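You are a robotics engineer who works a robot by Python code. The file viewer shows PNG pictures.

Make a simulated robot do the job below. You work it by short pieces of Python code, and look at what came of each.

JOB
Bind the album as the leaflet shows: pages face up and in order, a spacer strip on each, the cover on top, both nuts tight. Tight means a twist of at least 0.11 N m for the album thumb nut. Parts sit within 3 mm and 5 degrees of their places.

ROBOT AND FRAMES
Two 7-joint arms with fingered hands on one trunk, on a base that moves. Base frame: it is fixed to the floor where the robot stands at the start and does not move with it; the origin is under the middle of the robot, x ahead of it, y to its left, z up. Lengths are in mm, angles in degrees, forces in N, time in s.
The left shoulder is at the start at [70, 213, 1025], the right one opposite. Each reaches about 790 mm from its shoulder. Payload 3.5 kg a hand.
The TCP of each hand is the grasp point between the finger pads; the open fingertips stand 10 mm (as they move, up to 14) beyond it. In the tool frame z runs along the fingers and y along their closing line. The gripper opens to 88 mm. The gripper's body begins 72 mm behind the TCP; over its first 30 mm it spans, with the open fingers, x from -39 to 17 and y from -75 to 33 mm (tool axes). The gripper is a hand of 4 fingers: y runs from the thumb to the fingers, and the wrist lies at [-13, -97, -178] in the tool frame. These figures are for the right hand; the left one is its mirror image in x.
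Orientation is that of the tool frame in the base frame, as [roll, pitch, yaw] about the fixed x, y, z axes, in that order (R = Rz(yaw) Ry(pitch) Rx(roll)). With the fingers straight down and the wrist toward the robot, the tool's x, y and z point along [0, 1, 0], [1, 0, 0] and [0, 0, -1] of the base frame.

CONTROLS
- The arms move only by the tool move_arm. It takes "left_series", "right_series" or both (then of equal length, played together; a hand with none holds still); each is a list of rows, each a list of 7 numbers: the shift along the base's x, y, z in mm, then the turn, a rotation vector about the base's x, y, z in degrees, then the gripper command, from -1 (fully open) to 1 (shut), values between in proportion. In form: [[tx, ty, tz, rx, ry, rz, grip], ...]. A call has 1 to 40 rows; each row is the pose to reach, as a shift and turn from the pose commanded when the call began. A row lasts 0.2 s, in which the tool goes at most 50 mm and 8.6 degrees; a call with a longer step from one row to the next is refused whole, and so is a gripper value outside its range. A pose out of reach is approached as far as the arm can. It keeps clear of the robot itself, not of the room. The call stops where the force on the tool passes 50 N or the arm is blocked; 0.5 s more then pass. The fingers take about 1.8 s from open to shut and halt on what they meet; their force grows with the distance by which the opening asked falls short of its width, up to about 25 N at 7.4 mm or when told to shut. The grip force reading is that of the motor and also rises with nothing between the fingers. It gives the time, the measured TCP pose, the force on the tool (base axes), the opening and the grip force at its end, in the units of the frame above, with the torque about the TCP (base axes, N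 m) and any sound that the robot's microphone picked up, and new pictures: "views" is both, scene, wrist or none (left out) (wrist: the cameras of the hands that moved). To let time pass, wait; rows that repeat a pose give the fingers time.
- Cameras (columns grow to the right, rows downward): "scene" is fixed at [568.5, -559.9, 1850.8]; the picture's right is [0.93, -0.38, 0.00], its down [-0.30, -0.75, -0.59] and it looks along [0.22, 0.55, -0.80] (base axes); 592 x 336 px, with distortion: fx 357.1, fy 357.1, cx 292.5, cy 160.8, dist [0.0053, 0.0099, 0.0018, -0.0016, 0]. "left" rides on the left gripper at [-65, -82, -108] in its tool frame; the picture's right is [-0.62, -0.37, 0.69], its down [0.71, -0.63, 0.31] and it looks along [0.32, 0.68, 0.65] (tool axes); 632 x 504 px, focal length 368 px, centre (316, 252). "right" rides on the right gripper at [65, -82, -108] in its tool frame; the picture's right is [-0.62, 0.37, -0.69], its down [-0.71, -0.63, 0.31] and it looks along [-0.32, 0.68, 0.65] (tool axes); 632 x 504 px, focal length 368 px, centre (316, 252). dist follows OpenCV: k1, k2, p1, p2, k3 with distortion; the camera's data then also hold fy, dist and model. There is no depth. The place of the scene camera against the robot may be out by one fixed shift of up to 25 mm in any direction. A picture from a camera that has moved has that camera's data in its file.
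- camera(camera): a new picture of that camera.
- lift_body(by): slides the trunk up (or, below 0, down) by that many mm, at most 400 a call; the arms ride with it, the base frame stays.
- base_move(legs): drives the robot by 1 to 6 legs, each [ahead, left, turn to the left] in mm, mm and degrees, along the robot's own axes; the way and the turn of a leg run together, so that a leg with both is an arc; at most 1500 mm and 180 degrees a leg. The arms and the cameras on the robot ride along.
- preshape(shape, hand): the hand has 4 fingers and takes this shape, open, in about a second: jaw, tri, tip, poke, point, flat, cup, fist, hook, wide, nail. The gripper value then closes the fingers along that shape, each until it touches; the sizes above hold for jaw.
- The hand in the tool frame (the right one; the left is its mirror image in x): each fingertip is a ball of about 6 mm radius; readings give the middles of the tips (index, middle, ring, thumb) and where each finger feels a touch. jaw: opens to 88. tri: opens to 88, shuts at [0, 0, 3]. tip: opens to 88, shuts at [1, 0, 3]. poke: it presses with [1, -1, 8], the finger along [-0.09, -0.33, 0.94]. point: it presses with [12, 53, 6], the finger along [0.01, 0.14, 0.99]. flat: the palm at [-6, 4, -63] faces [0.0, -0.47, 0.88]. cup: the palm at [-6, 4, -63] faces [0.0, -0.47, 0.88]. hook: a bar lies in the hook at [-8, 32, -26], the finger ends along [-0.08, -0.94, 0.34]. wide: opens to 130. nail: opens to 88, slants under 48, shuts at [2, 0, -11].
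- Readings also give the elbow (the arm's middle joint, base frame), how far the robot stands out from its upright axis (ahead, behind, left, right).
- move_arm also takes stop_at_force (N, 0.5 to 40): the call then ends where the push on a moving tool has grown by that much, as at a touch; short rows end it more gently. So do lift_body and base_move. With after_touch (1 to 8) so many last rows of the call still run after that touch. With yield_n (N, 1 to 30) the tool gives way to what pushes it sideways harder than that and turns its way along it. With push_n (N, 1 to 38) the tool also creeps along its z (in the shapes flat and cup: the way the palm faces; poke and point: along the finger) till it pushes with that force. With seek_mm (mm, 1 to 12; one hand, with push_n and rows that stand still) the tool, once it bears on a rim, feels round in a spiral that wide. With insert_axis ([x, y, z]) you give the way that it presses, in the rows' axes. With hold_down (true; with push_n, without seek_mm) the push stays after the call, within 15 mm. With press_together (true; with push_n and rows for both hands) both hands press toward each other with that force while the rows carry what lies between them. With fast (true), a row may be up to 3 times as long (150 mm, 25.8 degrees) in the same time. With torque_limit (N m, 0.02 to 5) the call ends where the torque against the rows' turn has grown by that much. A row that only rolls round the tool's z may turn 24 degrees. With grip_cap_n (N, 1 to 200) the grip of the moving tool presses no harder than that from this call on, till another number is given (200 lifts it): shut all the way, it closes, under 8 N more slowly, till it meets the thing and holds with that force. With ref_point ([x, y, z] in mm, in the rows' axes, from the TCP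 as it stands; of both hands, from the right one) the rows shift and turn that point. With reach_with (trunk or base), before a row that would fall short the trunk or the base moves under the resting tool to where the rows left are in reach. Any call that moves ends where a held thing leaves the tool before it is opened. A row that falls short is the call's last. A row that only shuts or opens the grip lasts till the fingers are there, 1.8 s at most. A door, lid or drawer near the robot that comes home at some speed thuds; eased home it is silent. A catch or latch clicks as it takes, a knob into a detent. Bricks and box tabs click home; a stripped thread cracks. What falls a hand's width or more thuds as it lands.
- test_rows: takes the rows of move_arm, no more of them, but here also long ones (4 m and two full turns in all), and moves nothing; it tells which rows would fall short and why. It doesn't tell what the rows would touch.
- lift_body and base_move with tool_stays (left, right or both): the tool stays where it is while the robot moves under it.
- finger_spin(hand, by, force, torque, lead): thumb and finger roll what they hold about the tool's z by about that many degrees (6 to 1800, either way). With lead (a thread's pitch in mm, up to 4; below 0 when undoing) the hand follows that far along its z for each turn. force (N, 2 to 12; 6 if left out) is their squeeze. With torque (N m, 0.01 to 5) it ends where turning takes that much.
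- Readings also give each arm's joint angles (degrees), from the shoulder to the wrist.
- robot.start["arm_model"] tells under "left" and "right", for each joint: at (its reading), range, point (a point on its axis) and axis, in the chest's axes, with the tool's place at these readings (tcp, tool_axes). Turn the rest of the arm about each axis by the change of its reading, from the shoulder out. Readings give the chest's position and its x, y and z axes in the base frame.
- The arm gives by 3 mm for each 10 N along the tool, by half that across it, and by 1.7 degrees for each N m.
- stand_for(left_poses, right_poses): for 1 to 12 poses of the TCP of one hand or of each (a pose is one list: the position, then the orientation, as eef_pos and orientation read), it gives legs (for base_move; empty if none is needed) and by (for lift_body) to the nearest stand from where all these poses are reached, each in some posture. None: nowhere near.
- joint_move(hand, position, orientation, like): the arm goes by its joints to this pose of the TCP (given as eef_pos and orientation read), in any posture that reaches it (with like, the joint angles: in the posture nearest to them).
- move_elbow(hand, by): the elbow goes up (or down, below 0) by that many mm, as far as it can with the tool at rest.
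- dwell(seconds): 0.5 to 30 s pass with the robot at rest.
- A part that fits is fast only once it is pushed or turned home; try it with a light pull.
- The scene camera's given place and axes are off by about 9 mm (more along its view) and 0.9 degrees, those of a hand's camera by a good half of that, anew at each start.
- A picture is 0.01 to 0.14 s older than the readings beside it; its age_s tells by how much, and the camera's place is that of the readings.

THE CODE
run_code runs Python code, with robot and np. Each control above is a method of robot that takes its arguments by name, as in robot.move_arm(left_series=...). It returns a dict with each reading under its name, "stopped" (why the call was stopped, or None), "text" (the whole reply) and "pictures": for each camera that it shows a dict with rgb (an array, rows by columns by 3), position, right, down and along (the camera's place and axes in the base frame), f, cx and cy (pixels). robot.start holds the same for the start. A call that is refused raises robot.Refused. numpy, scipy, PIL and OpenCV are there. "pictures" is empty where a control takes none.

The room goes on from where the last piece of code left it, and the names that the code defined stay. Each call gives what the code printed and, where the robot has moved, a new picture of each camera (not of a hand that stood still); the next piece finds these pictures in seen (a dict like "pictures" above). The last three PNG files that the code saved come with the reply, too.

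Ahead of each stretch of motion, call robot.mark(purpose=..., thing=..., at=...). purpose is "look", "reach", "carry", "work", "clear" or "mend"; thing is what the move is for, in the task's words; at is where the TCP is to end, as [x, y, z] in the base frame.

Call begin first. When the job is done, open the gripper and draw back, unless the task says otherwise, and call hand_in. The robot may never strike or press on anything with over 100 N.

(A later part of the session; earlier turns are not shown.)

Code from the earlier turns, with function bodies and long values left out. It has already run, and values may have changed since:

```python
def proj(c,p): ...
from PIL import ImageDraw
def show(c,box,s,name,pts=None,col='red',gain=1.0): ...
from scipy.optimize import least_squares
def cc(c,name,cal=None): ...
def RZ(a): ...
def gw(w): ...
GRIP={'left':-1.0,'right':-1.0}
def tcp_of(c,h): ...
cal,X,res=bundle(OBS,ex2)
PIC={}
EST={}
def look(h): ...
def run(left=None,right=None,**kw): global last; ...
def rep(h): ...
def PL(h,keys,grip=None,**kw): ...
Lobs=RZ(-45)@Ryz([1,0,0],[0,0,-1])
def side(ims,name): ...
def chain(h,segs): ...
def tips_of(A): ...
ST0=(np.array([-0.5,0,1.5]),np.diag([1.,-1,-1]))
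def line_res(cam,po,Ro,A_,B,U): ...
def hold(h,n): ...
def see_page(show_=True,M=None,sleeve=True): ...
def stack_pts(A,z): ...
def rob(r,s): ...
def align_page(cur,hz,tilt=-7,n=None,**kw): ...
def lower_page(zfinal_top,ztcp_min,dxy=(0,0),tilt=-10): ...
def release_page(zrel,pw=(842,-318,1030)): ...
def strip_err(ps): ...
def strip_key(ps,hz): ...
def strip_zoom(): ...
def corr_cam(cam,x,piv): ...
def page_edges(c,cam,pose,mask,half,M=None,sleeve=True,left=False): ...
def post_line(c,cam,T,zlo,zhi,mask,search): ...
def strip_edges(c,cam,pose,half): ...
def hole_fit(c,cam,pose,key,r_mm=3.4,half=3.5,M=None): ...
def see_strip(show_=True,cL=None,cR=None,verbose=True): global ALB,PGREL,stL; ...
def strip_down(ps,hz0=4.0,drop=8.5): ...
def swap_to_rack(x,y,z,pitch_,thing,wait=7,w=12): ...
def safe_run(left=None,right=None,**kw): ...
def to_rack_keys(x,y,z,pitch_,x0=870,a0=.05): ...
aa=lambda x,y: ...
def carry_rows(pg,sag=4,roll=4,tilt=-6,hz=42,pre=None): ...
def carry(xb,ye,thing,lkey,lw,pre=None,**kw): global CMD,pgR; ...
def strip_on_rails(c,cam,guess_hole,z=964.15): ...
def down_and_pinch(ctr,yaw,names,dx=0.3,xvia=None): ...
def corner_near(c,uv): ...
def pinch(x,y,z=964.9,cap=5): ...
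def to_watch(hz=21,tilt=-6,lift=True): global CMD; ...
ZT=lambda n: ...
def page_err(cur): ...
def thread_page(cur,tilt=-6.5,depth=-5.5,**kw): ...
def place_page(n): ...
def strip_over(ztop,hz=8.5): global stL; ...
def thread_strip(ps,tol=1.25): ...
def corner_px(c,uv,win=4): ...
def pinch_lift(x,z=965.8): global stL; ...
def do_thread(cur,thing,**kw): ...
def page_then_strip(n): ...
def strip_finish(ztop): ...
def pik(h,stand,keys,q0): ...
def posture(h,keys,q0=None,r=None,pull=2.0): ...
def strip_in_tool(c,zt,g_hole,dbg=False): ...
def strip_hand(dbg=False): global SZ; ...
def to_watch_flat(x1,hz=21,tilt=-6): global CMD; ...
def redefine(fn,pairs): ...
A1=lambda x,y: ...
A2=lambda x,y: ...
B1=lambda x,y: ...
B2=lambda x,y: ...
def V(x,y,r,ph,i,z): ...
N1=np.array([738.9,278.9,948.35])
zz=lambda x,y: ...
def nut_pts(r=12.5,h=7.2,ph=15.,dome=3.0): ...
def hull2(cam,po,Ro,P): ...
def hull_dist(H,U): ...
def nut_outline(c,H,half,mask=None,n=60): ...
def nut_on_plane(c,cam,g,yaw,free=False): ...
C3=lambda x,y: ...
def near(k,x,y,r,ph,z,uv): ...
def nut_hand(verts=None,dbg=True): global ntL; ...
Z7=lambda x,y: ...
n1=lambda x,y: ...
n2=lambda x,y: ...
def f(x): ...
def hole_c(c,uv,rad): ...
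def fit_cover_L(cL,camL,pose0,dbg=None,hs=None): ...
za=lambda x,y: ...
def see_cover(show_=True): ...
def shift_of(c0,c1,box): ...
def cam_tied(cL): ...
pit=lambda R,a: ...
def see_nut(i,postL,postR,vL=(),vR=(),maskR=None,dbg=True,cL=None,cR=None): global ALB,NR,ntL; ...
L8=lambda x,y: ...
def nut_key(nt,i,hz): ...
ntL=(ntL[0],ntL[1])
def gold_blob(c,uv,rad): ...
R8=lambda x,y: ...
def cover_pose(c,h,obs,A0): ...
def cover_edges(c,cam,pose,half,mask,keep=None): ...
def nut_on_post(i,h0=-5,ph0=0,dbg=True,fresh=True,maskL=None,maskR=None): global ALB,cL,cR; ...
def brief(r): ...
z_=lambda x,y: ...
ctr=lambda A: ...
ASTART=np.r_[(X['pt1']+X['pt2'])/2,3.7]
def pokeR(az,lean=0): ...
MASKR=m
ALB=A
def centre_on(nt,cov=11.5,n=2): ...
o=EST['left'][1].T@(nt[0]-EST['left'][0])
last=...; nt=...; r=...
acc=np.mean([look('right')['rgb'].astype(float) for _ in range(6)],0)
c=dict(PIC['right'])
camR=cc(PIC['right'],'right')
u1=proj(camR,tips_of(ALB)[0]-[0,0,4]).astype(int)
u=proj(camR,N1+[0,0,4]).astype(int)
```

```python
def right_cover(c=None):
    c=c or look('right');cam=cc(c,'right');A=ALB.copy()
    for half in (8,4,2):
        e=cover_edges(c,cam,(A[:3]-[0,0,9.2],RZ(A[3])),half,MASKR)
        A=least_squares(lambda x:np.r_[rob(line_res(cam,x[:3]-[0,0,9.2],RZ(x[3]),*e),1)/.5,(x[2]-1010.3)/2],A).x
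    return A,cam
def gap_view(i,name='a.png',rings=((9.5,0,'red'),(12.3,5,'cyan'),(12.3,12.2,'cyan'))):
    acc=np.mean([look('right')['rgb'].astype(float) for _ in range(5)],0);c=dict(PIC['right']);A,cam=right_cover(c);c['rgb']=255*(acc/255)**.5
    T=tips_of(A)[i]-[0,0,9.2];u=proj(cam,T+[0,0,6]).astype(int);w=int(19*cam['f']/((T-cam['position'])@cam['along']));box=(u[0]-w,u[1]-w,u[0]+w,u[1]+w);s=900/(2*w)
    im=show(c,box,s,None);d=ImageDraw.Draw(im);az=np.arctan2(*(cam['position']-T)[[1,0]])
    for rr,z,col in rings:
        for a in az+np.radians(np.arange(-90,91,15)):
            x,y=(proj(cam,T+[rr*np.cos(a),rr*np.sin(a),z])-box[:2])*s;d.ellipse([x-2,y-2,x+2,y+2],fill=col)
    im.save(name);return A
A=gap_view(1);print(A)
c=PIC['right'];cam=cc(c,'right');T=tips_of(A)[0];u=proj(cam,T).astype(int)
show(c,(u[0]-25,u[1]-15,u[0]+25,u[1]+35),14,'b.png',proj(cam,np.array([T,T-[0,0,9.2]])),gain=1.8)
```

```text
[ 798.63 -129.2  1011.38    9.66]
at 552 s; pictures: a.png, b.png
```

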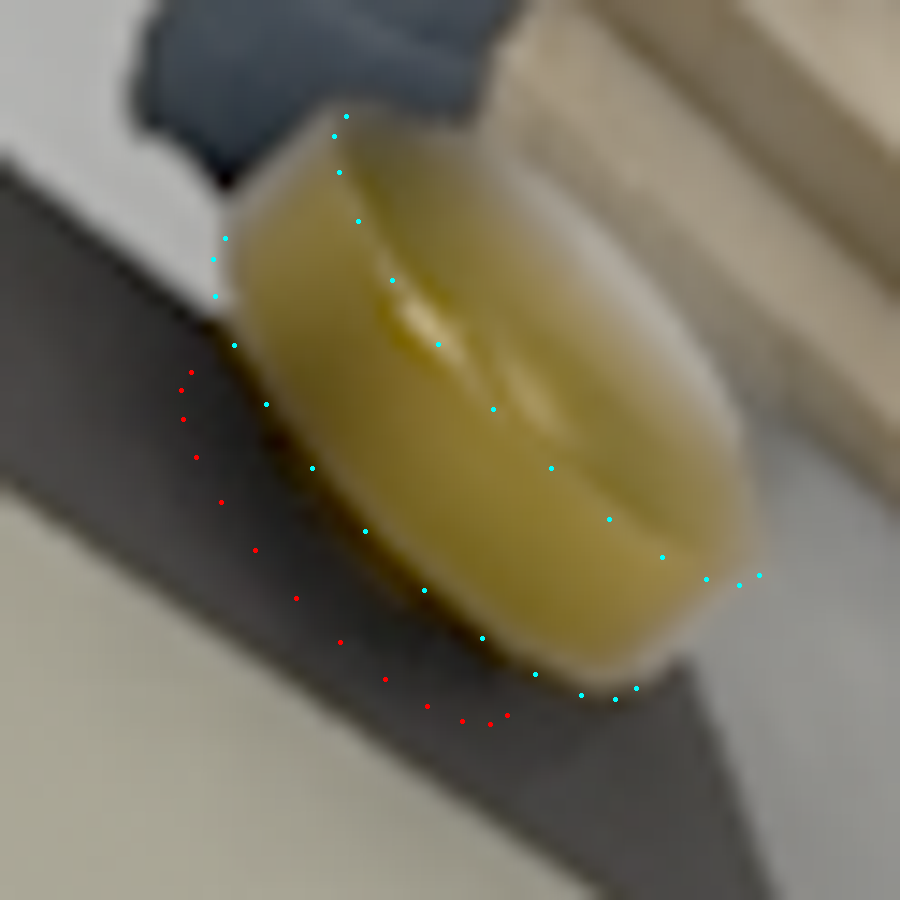

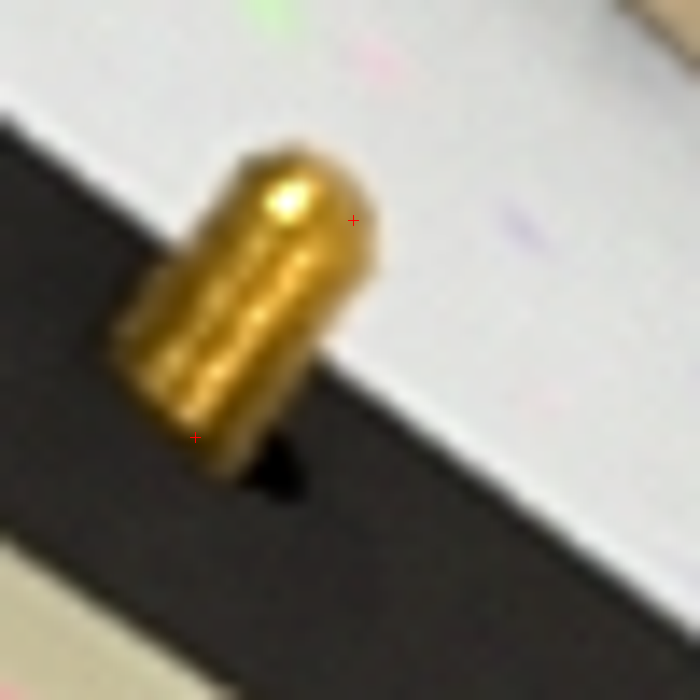

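```python
for _ in range(2): nt=nut_on_post(1,-3.8,9,dbg=False)
p,R=EST['left'];tgt=np.r_[(nt[0]-Lobs@[0,-.2,0])[:2],ALB[2]-9.2+13]
robot.mark(purpose='mend',thing='thumb nut',at=[float(a) for a in tgt])
GRIP['left']=gw(41)
r=safe_run(left=PL('left',[(tgt,Lobs)],grip=gw(33),n=4,gspan=(.5,1)))
for _ in range(2): nt=nut_on_post(1,-3.8,9)
```

```text
album [ 797.86 -128.69 1010.84    9.64] camR [-0.82  0.49 -0.5 ] {'eL': (33, 0.18), 'eR': (77, 0.06), 'nL': (54, 0.39), 'nR': (55, 0.61)}
nut: off axis [ 0.31 -0.63] rim over cover 5.1 phase 25 | in left tool [ -7.91 -13.24   7.28] cover at tool z 12.4
album [ 797.8  -128.68 1010.94    9.64] camR [-0.88  0.49 -0.39] {'eL': (33, 0.17), 'eR': (77, 0.06), 'nL': (54, 0.47), 'nR': (55, 0.59)}
nut: off axis [ 0.42 -0.58] rim over cover 5.0 phase 26 | in left tool [ -7.84 -13.22   7.28] cover at tool z 12.3
left t=553.5 est [ 837.59 -122.71 1014.7 ] innov [-2.09 -0.   -0.4 ] stopped=None F[-0.4, 0.6, 0.6] T[0.01, 0.02, 0.0] w=32.0 f=0.1
   q [116.2, -15.7, 64.9, 87.9, 35.2, 3.4, -35.6]
album [ 798.51 -130.32 1010.28    9.65] camR [-0.13 -1.1  -1.04] {'eL': (42, 0.15), 'eR': (77, 0.06), 'nL': (54, 0.76), 'nR': (60, 0.72)}
nut: off axis [-0.15 -0.66] rim over cover 5.4 phase 3 | in left tool [0.61 2.51 8.4 ] cover at tool z 13.7
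album [ 798.5  -130.3  1010.31    9.65] camR [-0.14 -1.1  -1.01] {'eL': (42, 0.14), 'eR': (77, 0.07), 'nL': (54, 0.69), 'nR': (59, 0.44)}
nut: off axis [-0.2  -0.71] rim over cover 5.3 phase 3 | in left tool [0.54 2.49 8.38] cover at tool z 13.7
at 553 s; pictures: scene, left, a.png
```

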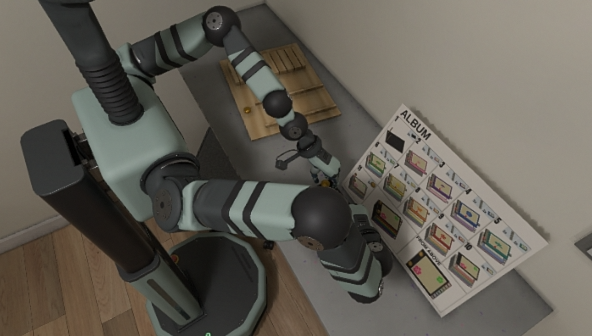

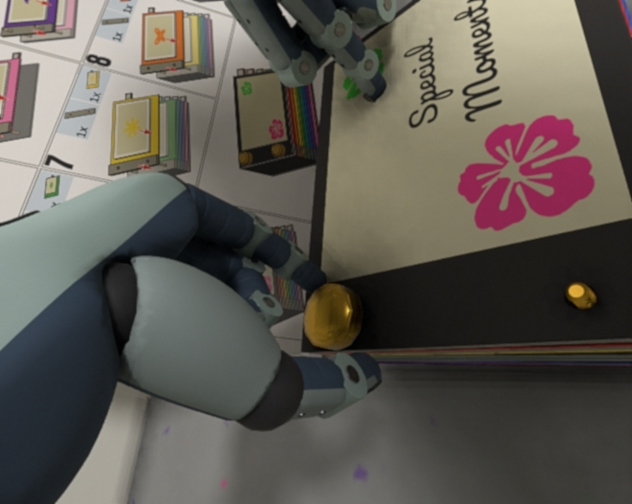

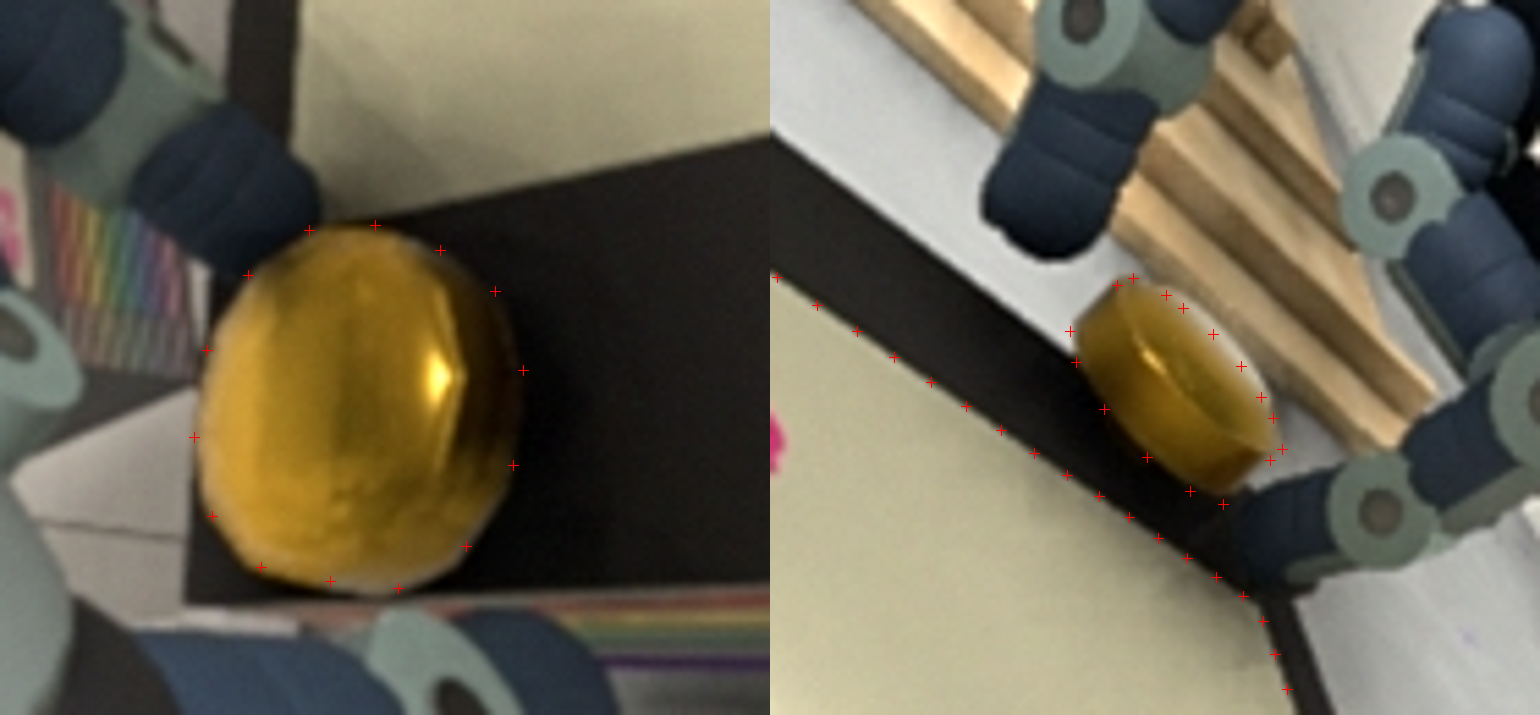

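```python
r=centre_on(nt,cov=13.2,n=1);nt=nut_on_post(1,-3.8,3,dbg=False)
robot.mark(purpose='work',thing='thumb nut',at=[float(a) for a in EST['left'][0]])
R_before=look('right');L_before=look('left')
r=robot.finger_spin(hand='left',by=200,force=6,lead=0.5);last=r;brief(r);print(r['left_orientation'])
for _ in range(2): nt=nut_on_post(1,-4.3,9)
gap_view(1,'b.png')
```

```text
left t=554.2 est [ 837.93 -124.34 1014.32] innov [0.6  1.19 0.11] stopped=None F[0.5, 0.3, 0.1] T[-0.01, 0.02, 0.01] w=33.3 f=0.1
   q [116.0, -16.0, 64.8, 87.0, 35.0, 3.0, -35.9]
album [ 798.35 -129.67 1009.77    9.66] camR [-0.35 -0.6  -1.47] {'eL': (41, 0.14), 'eR': (76, 0.09), 'nL': (54, 0.88), 'nR': (60, 0.64)}
nut: off axis [ 0.03 -0.46] rim over cover 5.2 phase 3 | in left tool [-0.05 -0.49  8.46] cover at tool z 13.7
['time: 597.1', 'left_eef_pos: [841.0, -125.9, 1010.6]', 'left_wrist_force: [0.0, 2.7, 1.9]', 'left_mean force: [0.72, 0.86, 3.87]', 'left_ft_torque: [-0.04, 0.02, -0.04]', 'left_gripper_width: 24.9', 'left_finger_force: 9.4', 'left_fingertips: [[0.7, 12.9, 2.3], [6.8, -3.2, -41.3], [21.2, -6.0, -48.7], [-3.6, -20.7, 1.3]]', 'left_touch: [[-3.5, 13.1, 7.9], -, -, [-3.9, -17.1, 1.5]]', 'right_wrist_force: [0.7, -1.4, 16.3]', 'right_mean force: [-0.18, -0.89, 16.22]', 'right_still pressing with: 16', 'fingers rolled: 195.0', 'strokes: 6', 'stopped: it turns too hard, or the strokes slip, at about 0.40 N m'] it turns too hard, or the strokes slip, at about 0.40 N m
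[179.0, -0.8, -3.8]
album [ 798.83 -127.97 1010.37    9.25] camR [-0.47  0.08  1.78] {'eL': (40, 0.08), 'eR': (76, 0.09), 'nL': (31, 0.62), 'nR': (33, 0.77)}
nut: off axis [ 0.51 -1.05] rim over cover 4.9 phase 23 | in left tool [-1.99 -3.95  5.55] cover at tool z 10.5
album [ 798.84 -127.97 1010.37    9.25] camR [-0.46  0.07  1.79] {'eL': (40, 0.07), 'eR': (76, 0.08), 'nL': (35, 0.58), 'nR': (33, 0.82)}
nut: off axis [ 0.54 -1.08] rim over cover 4.9 phase 22 | in left tool [-1.95 -3.91  5.54] cover at tool z 10.5
at 597 s; pictures: scene, left, a.png, b.png
```

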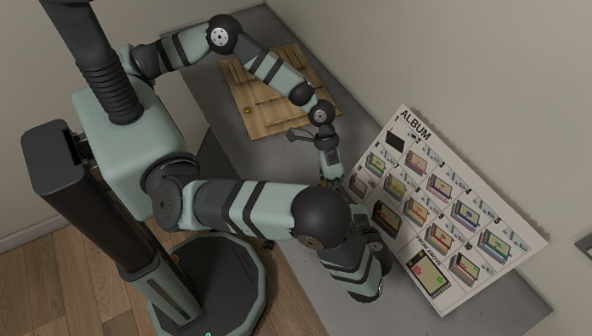

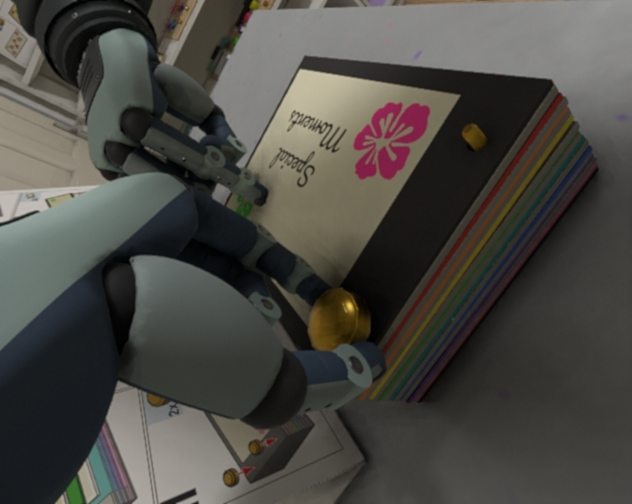

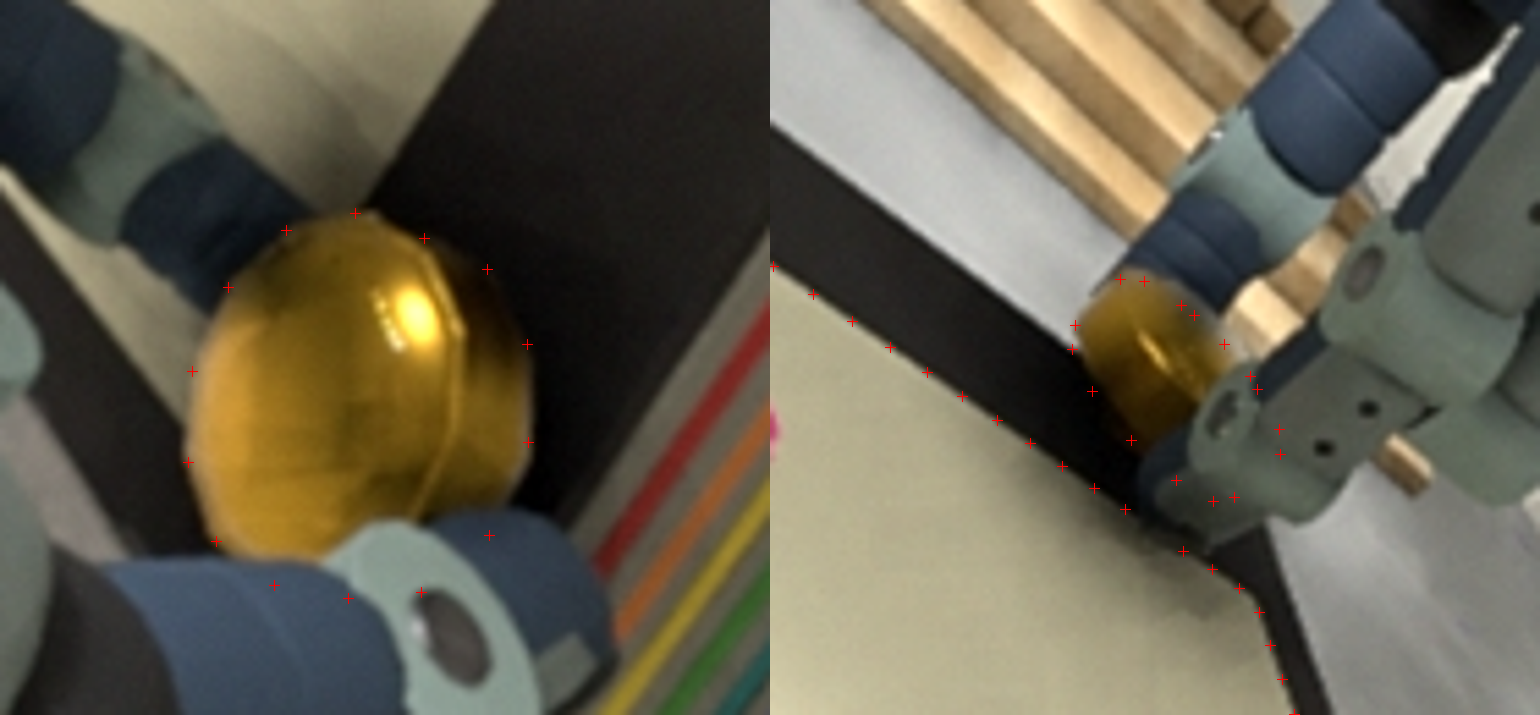

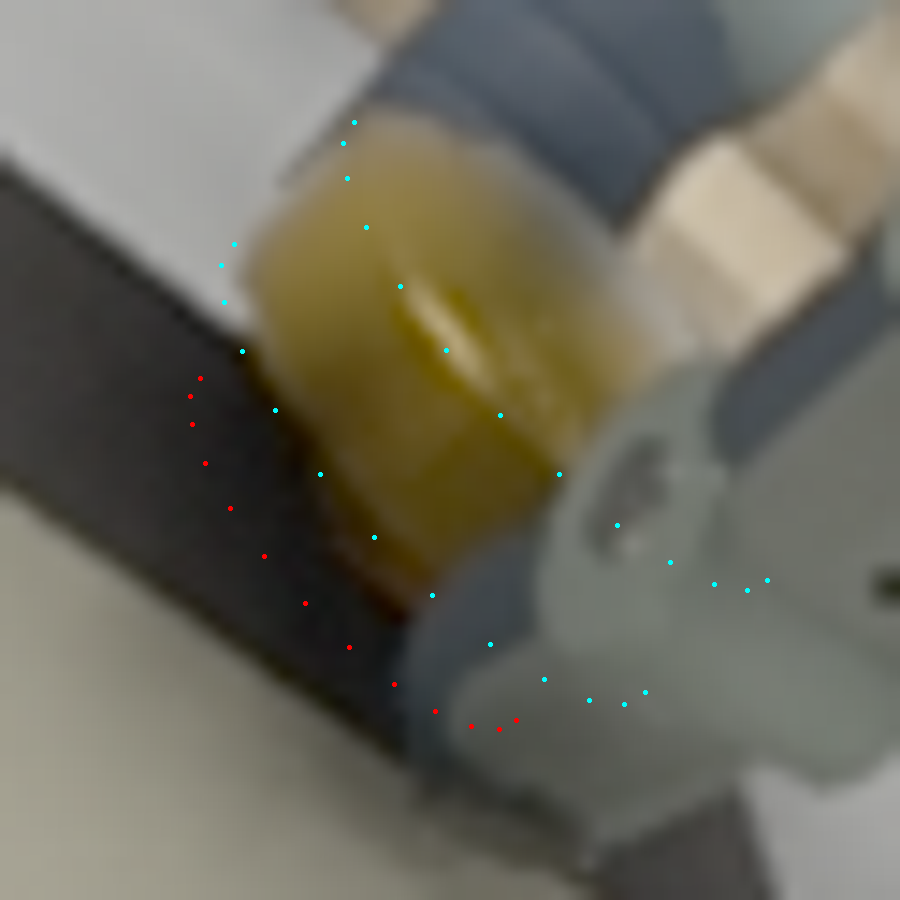

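```python
print([k for k in last if 'sound' in k or 'hear' in k])
N1=np.array([738.5,278.0,948.35]);p,R=EST['left'];GRIP['left']=gw(25)
robot.mark(purpose='reach',thing='second thumb nut',at=[738.5,278,976])
rows=chain('left',[([(p+[0,0,1],R)],gw(36),dict(n=3,ease=False)),([(p+[0,0,28],R),(np.array([800,40,1045.]),Lobs),(N1+[3,-20,55],Lobs),(N1+[0,0,27],Lobs)],gw(38),dict(v=38,w=7))])
r=safe_run(left=rows,grip_cap_n=8)
A=gap_view(1,'b.png');print(A,r['right_wrist_force'])
show(PIC['left'],(310,270,420,380),8,'a.png',gain=1.3)
```

```text
[]
left t=603.0 est [739.58 278.18 975.17] innov [ 2.16  0.36 -0.37] stopped=None F[0.6, -0.5, -0.7] T[-0.02, 0.0, 0.01] w=38.1 f=0.0
   q [141.3, 45.1, 7.9, 130.1, 2.6, -0.2, -83.5]
[ 799.75 -127.77 1008.68    9.11] [1.2, -1.1, 17.0]
at 603 s; pictures: scene, left, b.png, a.png
```

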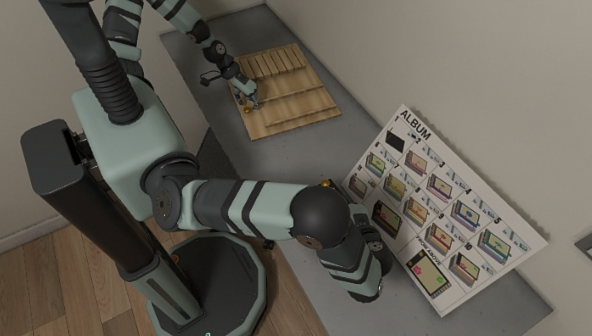

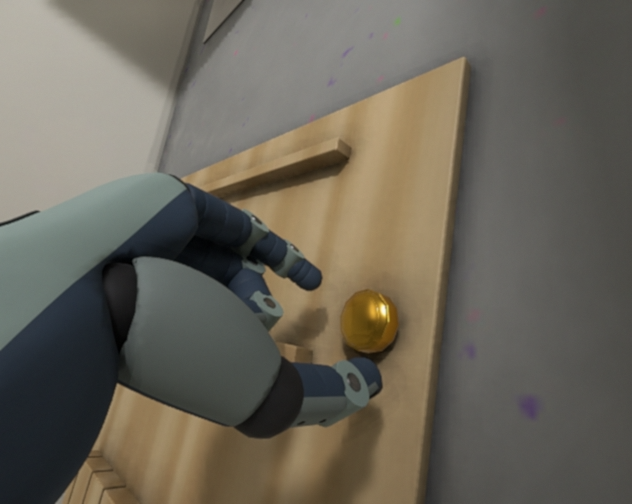

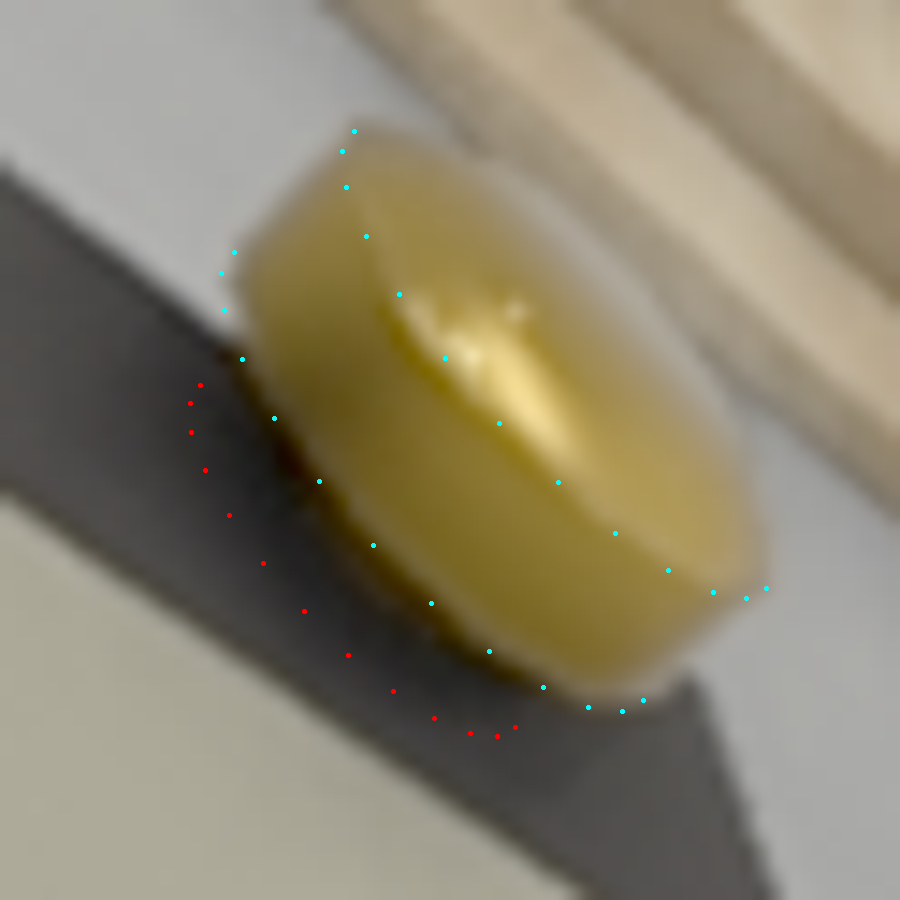

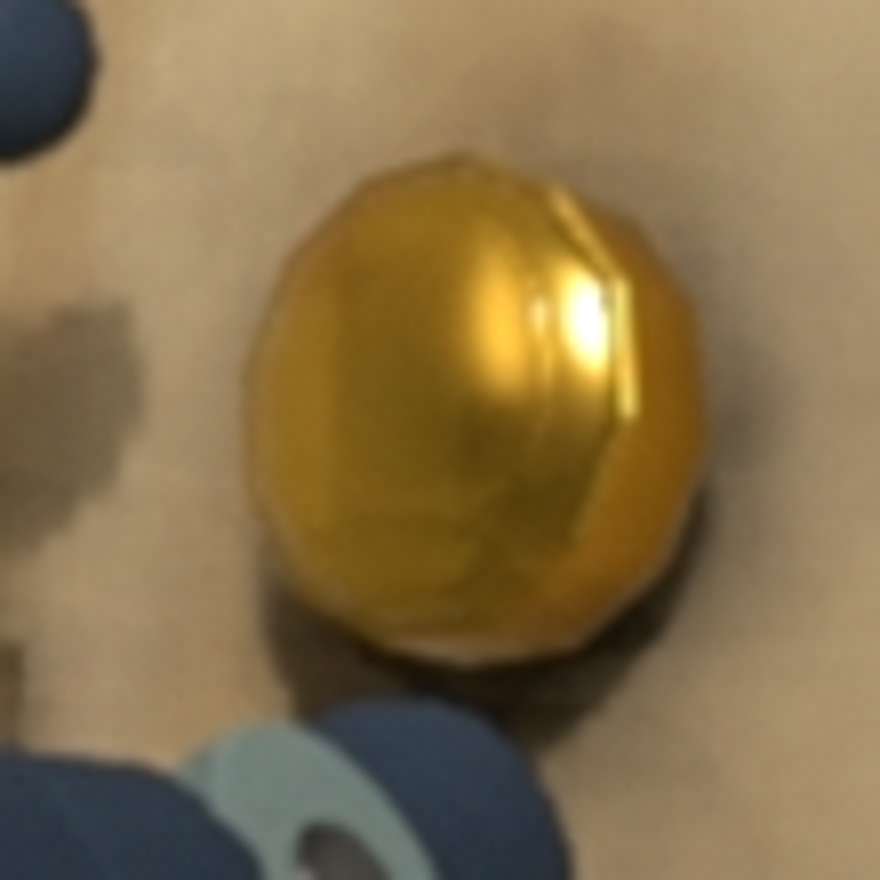

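```python
c=PIC['left'];cam=cc(c,'left');p,R=tcp_of(c,'left');C3=lambda x,y:np.array([310+x/8,270+y/8])
t3=[C3(552,188),C3(622,285),C3(632,412),C3(462,152),C3(360,185),C3(245,385)];b3=[C3(632,220),C3(708,440)]
def f(v):
    kk=dict(cam);kk['position']=cam['position']+v[3:6]
    return np.r_[np.ravel([near(kk,v[0],v[1],12.48,v[2],957.2,uv) for uv in t3]+[near(kk,v[0],v[1],12.48,v[2],950,uv) for uv in b3])/.6,(proj(kk,X['t1'])-[465,57])/2.5,v[3:6]/1.2,(v[:2]-N1[:2])/.7]
v=least_squares(f,np.r_[N1[:2],-89.6,0,0,0]).x;print(v,p,EST['left'][0]);p=p+v[3:6];EST['left']=(p,R);print(R.T@(np.r_[v[:2],950]-p))
tgt=np.r_[(np.r_[v[:2],0]-Lobs@[0,-.6,0])[:2],958.6]
robot.mark(purpose='reach',thing='second thumb nut',at=[float(a) for a in tgt])
r=safe_run(left=PL('left',[(tgt,Lobs)],n=4),stop_at_force=4)
r=run(left=[[0,0,0,0,0,0,1]]*5,grip_cap_n=6);rep('left');print(r['left_fingertips'])
if 15<r['left_gripper_width']<23:
    robot.mark(purpose='carry',thing='second thumb nut',at=[738.5,278,975])
    r=run(left=[[0,0,2,0,0,0,1],[0,0,7,0,0,0,1],[0,0,16,0,0,0,1]]);rep('left')
show(PIC['left'],(270,250,400,380),7,'a.png',gain=1.3)
camR=cc(look('right'),'right');A,_=right_cover();T=tips_of(A)
for dz in (30,40,50,60):print(dz,proj(camR,T[0]+[0,0,dz]),proj(camR,T[0]+[25,0,dz]),camR['position'][2]-T[0][2]-dz)
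```

```text
[738.48 277.11 -89.66   0.39   2.11   0.34] [740.68 277.74 975.1 ] [739.58 278.18 975.17]
[-3.78  0.13 25.44]
left t=604.2 est [738.74 276.45 958.6 ] innov [-1.66 -2.37  0.02] stopped=None F[0.3, 0.0, -0.5] T[-0.04, 0.01, 0.0] w=38.1 f=0.0
   q [137.3, 45.0, 8.6, 130.1, 1.1, 3.0, -84.5]
left t=606.3 est [738.59 276.25 958.63] innov [-1.5  -1.98  0.32] stopped=None F[0.9, -0.3, -0.2] T[-0.01, -0.01, 0.0] w=21.3 f=2.6
   touch [[-2.2, 11.5, 3.7], None, None, [-0.7, -13.1, 2.4]]
[[0.2, 16.1, 2.7], [7.1, -2.3, -47.1], [21.0, -4.3, -53.0], [0.2, -18.6, 2.7]]
left t=607.4 est [738.4  275.93 974.69] innov [-1.87 -3.21  0.56] stopped=None F[-0.4, -0.5, -1.0] T[0.0, 0.0, -0.03] w=21.4 f=3.5
   touch [[-2.2, 12.3, 3.1], None, None, [-1.3, -13.5, 1.6]]
30 [212.24   7.55] [257.89  53.38] 35.25080701185493
40 [227.04 -12.72] [272.54  35.96] 25.25080701185493
50 [242.65 -34.09] [287.91  17.67] 15.250807011854931
60 [259.13 -56.66] [304.07  -1.56] 5.250807011854931
at 607 s; pictures: scene, left, a.png
```

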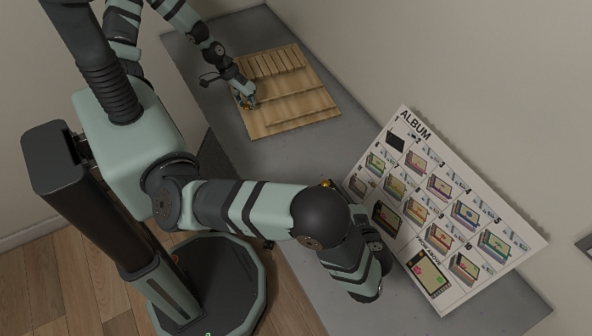

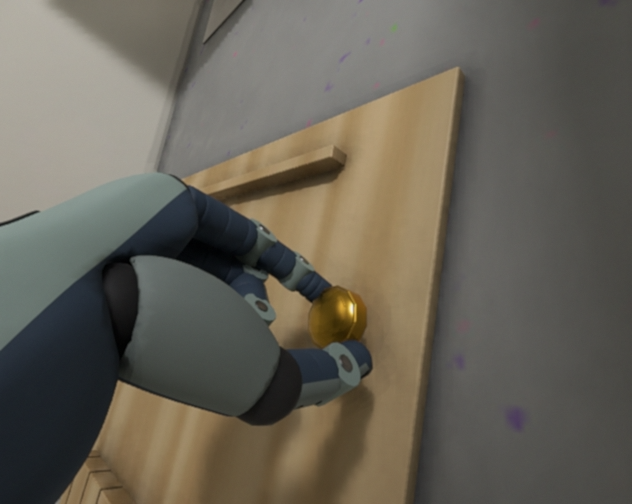

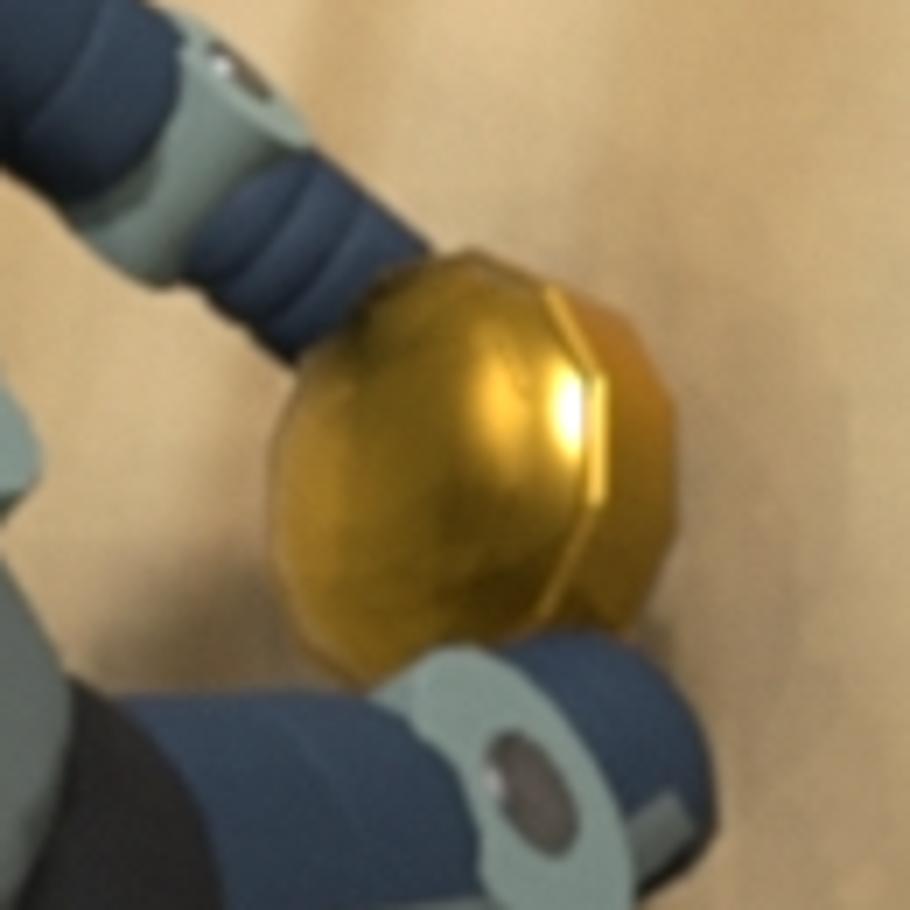

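```python
import inspect
print(EST, GRIP, ALB, tips_of(ALB), ntL)
```

```text
{'right': (array([ 841.45, -240.13, 1008.06]), array([[-0.94,  0.34,  0.05],
       [ 0.33,  0.87,  0.36],
       [ 0.08,  0.35, -0.93]])), 'left': (array([738.4 , 275.93, 974.69]), array([[ 0.71,  0.71, -0.  ],
       [ 0.71, -0.71, -0.  ],
       [-0.  , -0.  , -1.  ]]))} {'left': 1, 'right': -1} [ 798.84 -127.97 1010.37    9.25] [array([ 759.36, -134.4 , 1010.37]), array([ 838.32, -121.54, 1010.37])] (array([-3.41,  0.41,  5.51]), array([[ 1.  ,  0.01,  0.  ],
       [ 0.01, -1.  , -0.02],
       [ 0.  ,  0.02, -1.  ]]))
at 607 s; pictures: none, as the robot has not moved
```

```python
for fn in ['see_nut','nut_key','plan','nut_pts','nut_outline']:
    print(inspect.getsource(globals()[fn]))
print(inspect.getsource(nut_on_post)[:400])
print(Lobs, ST0)
cL=look('left');cR=look('right');cS=look('scene')
side([show(cL,(0,0,632,504),1.2,None),show(cR,(0,0,632,504),1.2,None)],'a.png')
show(cL,(270,240,410,380),6,'b.png',gain=1.3)
show(cS,(0,0,592,336),2,'c.png')
```

```text
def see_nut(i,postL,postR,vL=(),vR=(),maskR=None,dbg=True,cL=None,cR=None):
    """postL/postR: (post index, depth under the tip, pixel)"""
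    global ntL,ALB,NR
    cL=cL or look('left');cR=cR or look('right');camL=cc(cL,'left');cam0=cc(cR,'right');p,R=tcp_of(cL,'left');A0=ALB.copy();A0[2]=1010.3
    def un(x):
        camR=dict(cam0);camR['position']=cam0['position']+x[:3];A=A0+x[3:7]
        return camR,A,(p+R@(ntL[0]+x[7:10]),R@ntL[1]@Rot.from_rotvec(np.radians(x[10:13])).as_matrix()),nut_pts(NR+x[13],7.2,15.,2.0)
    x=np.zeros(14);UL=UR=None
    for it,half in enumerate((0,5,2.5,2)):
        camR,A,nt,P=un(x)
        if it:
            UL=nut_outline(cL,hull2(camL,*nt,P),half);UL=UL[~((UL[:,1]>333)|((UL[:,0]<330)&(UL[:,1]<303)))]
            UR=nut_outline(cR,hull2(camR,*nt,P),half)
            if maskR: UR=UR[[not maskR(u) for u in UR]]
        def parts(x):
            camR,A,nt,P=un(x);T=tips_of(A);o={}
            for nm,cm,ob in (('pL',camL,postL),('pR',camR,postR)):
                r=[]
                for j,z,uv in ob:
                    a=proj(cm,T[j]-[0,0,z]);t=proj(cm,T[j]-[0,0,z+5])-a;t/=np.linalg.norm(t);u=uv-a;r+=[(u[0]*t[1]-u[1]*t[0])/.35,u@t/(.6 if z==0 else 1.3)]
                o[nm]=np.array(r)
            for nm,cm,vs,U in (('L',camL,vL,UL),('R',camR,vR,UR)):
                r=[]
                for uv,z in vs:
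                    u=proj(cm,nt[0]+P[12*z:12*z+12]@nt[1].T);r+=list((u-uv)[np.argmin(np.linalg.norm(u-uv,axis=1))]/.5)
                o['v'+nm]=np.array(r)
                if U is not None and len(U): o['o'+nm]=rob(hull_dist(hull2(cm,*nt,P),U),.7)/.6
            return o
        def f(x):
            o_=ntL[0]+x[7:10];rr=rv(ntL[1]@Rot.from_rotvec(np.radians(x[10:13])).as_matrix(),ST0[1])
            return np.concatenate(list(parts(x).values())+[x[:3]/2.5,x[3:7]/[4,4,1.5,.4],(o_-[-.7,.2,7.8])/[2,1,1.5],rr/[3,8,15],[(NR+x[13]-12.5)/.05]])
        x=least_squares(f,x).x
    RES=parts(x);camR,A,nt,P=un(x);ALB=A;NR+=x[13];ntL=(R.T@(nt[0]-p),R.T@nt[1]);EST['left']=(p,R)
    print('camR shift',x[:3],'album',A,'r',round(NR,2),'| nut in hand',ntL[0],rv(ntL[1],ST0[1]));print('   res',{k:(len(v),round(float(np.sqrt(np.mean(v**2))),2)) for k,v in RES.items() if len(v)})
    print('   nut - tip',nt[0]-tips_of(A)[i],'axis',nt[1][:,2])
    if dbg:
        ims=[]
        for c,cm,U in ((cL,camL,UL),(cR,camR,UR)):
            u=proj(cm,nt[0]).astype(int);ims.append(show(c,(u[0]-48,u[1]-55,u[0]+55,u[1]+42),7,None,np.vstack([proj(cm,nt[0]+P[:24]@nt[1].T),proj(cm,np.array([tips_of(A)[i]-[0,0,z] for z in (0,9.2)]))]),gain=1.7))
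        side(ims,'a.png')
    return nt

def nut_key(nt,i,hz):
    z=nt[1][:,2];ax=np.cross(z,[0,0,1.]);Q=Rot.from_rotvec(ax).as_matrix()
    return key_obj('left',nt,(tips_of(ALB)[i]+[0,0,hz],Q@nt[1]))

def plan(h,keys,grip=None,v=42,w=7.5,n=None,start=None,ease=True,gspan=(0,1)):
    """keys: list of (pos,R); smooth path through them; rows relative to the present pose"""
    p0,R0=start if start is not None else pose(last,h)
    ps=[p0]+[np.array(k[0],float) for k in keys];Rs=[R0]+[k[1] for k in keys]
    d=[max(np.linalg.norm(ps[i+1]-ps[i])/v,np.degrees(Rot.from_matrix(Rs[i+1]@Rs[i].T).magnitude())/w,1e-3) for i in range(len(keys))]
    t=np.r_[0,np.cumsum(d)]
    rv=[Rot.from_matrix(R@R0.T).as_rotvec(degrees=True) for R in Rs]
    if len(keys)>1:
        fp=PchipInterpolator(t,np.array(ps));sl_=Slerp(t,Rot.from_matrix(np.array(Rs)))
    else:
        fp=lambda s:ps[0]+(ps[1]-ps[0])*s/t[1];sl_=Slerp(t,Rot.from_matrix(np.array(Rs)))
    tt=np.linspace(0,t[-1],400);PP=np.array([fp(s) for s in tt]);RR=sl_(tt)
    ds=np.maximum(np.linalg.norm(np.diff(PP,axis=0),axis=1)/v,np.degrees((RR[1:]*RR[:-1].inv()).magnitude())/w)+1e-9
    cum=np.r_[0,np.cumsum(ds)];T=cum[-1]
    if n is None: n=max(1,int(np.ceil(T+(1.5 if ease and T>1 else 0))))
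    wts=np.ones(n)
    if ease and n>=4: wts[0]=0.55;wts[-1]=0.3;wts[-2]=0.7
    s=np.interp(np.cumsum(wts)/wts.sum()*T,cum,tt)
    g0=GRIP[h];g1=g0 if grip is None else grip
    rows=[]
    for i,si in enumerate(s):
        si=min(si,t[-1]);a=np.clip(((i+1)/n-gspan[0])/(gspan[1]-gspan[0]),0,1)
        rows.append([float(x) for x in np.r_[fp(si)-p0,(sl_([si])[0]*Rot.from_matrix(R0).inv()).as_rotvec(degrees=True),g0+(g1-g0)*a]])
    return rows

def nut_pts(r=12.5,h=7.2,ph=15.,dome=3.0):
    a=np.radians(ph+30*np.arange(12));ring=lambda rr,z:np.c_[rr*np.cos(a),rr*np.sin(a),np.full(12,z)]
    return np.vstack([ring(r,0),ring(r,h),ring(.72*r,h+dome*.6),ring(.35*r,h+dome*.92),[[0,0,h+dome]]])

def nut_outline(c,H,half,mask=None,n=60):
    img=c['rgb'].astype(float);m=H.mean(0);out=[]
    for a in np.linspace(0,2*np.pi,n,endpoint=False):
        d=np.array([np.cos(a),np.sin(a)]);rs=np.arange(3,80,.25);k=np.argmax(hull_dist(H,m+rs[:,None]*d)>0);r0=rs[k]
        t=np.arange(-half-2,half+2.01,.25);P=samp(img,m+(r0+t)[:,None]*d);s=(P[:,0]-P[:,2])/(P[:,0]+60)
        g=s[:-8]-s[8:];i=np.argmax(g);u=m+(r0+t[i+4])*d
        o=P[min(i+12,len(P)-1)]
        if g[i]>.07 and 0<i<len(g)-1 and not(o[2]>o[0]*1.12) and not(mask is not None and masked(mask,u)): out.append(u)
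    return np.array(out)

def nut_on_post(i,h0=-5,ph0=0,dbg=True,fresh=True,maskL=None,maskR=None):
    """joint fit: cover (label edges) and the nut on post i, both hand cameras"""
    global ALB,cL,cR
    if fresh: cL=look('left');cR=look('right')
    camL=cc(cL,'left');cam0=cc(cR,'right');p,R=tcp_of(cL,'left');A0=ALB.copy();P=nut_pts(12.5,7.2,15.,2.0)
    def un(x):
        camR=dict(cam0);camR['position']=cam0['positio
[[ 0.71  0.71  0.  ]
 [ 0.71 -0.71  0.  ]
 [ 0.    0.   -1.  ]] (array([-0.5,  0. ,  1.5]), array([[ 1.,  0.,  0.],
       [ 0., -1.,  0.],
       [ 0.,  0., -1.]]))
at 607 s; pictures: a.png, b.png, c.png
```

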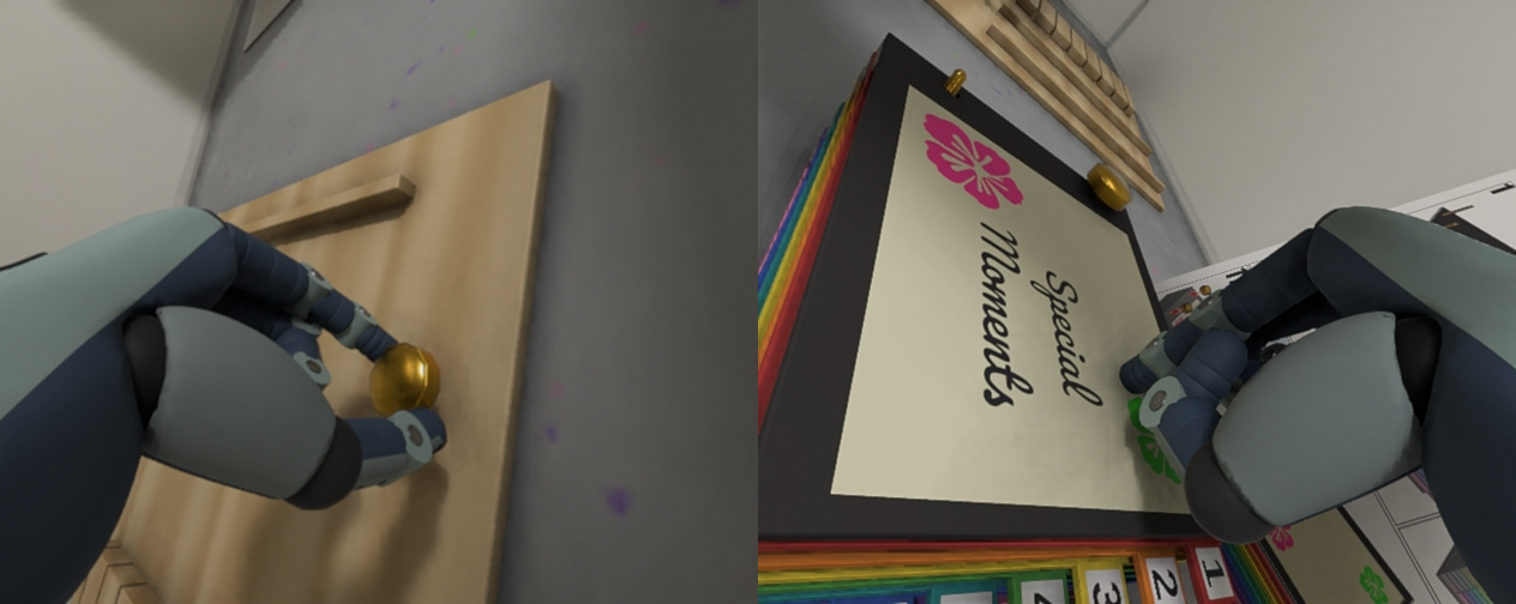

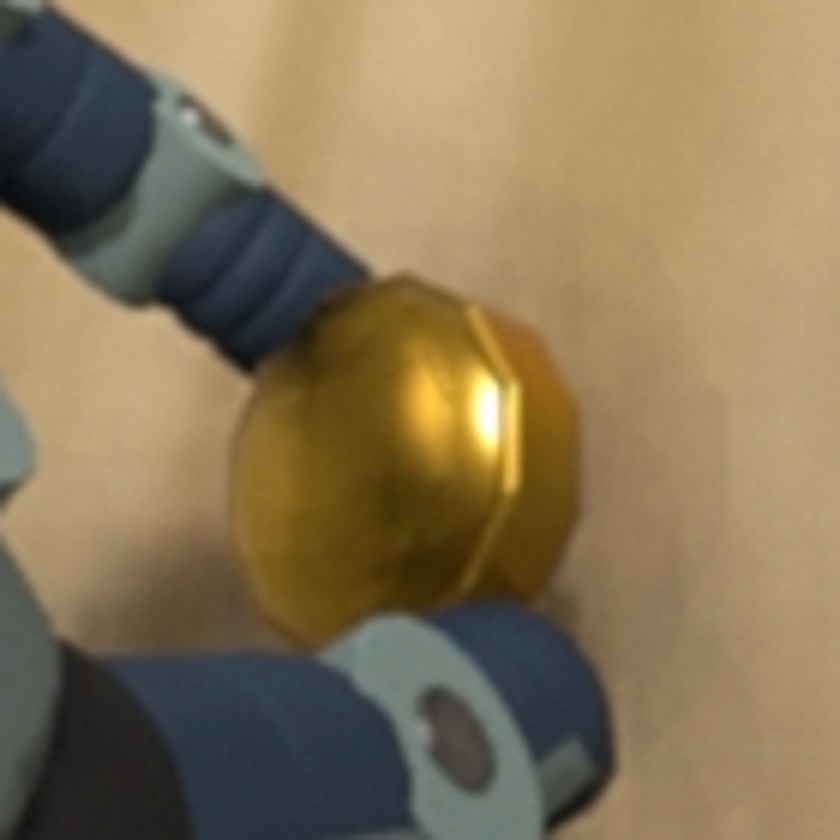

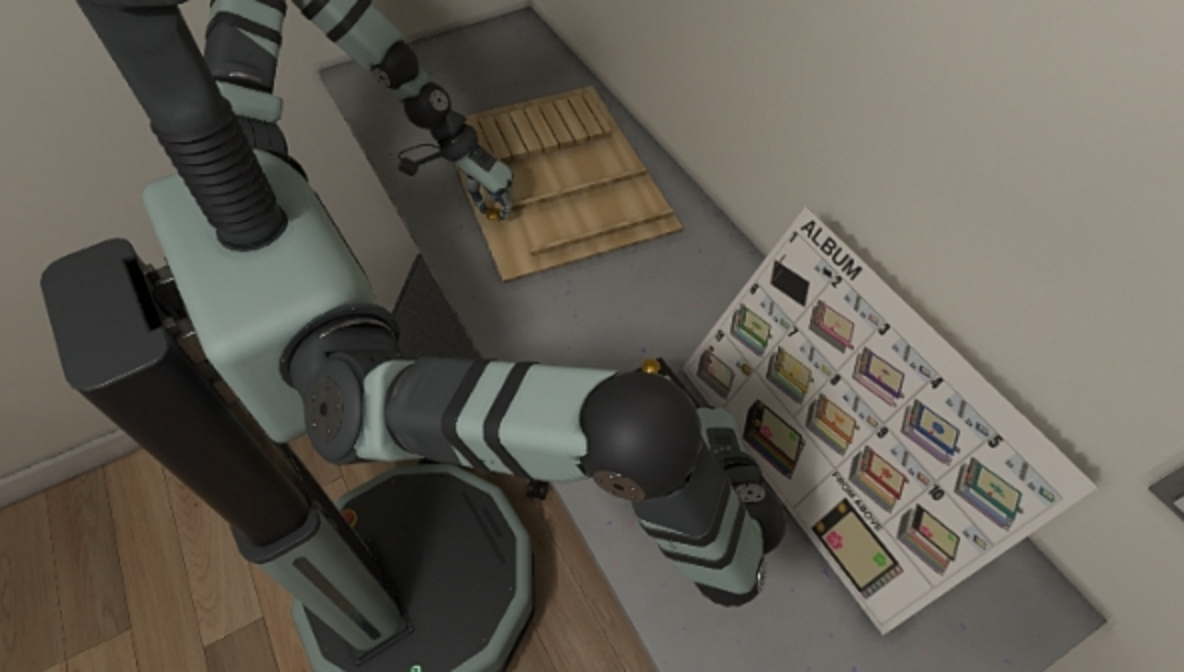

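```python
ntL=(np.array([-1,-.5,8.]),ST0[1].copy())
nut_hand()
camR=cc(cR,'right');print(camR['position'])
H1=tips_of(ALB)[0]
for d in ([0,0,15],[0,0,30],[15,10,40],[25,0,45],[30,0,50],[30,20,50],[30,30,55],[40,40,60],[20,40,50]):
    q=H1+d;v=q-camR['position'];print(d,proj(camR,q),'elev',np.degrees(np.arcsin(v[2]/np.linalg.norm(v))).round(1),'dist',np.linalg.norm(v).round(0))
```

```text
nut in hand [-0.27 -0.28  8.48] [ 3.46  1.63 -3.  ] 28 0.36
[ 750.92 -321.68 1074.04]
[0, 0, 15] [191.63  31.63] elev -14.6 dist 194.0
[0, 0, 30] [212.65   2.69] elev -10.2 dist 190.0
[15, 10, 40] [255.77   8.24] elev -6.8 dist 200.0
[25, 0, 45] [281.1   22.47] elev -5.6 dist 191.0
[30, 0, 50] [297.13  22.52] elev -4.1 dist 192.0
[30, 20, 50] [293.2   13.05] elev -3.7 dist 211.0
[30, 30, 55] [298.47   0.49] elev -2.2 dist 221.0
[40, 40, 60] [316.78   5.24] elev -0.9 dist 232.0
[20, 40, 50] [275.6  -11.75] elev -3.4 dist 229.0
at 607 s; pictures: b.png
```

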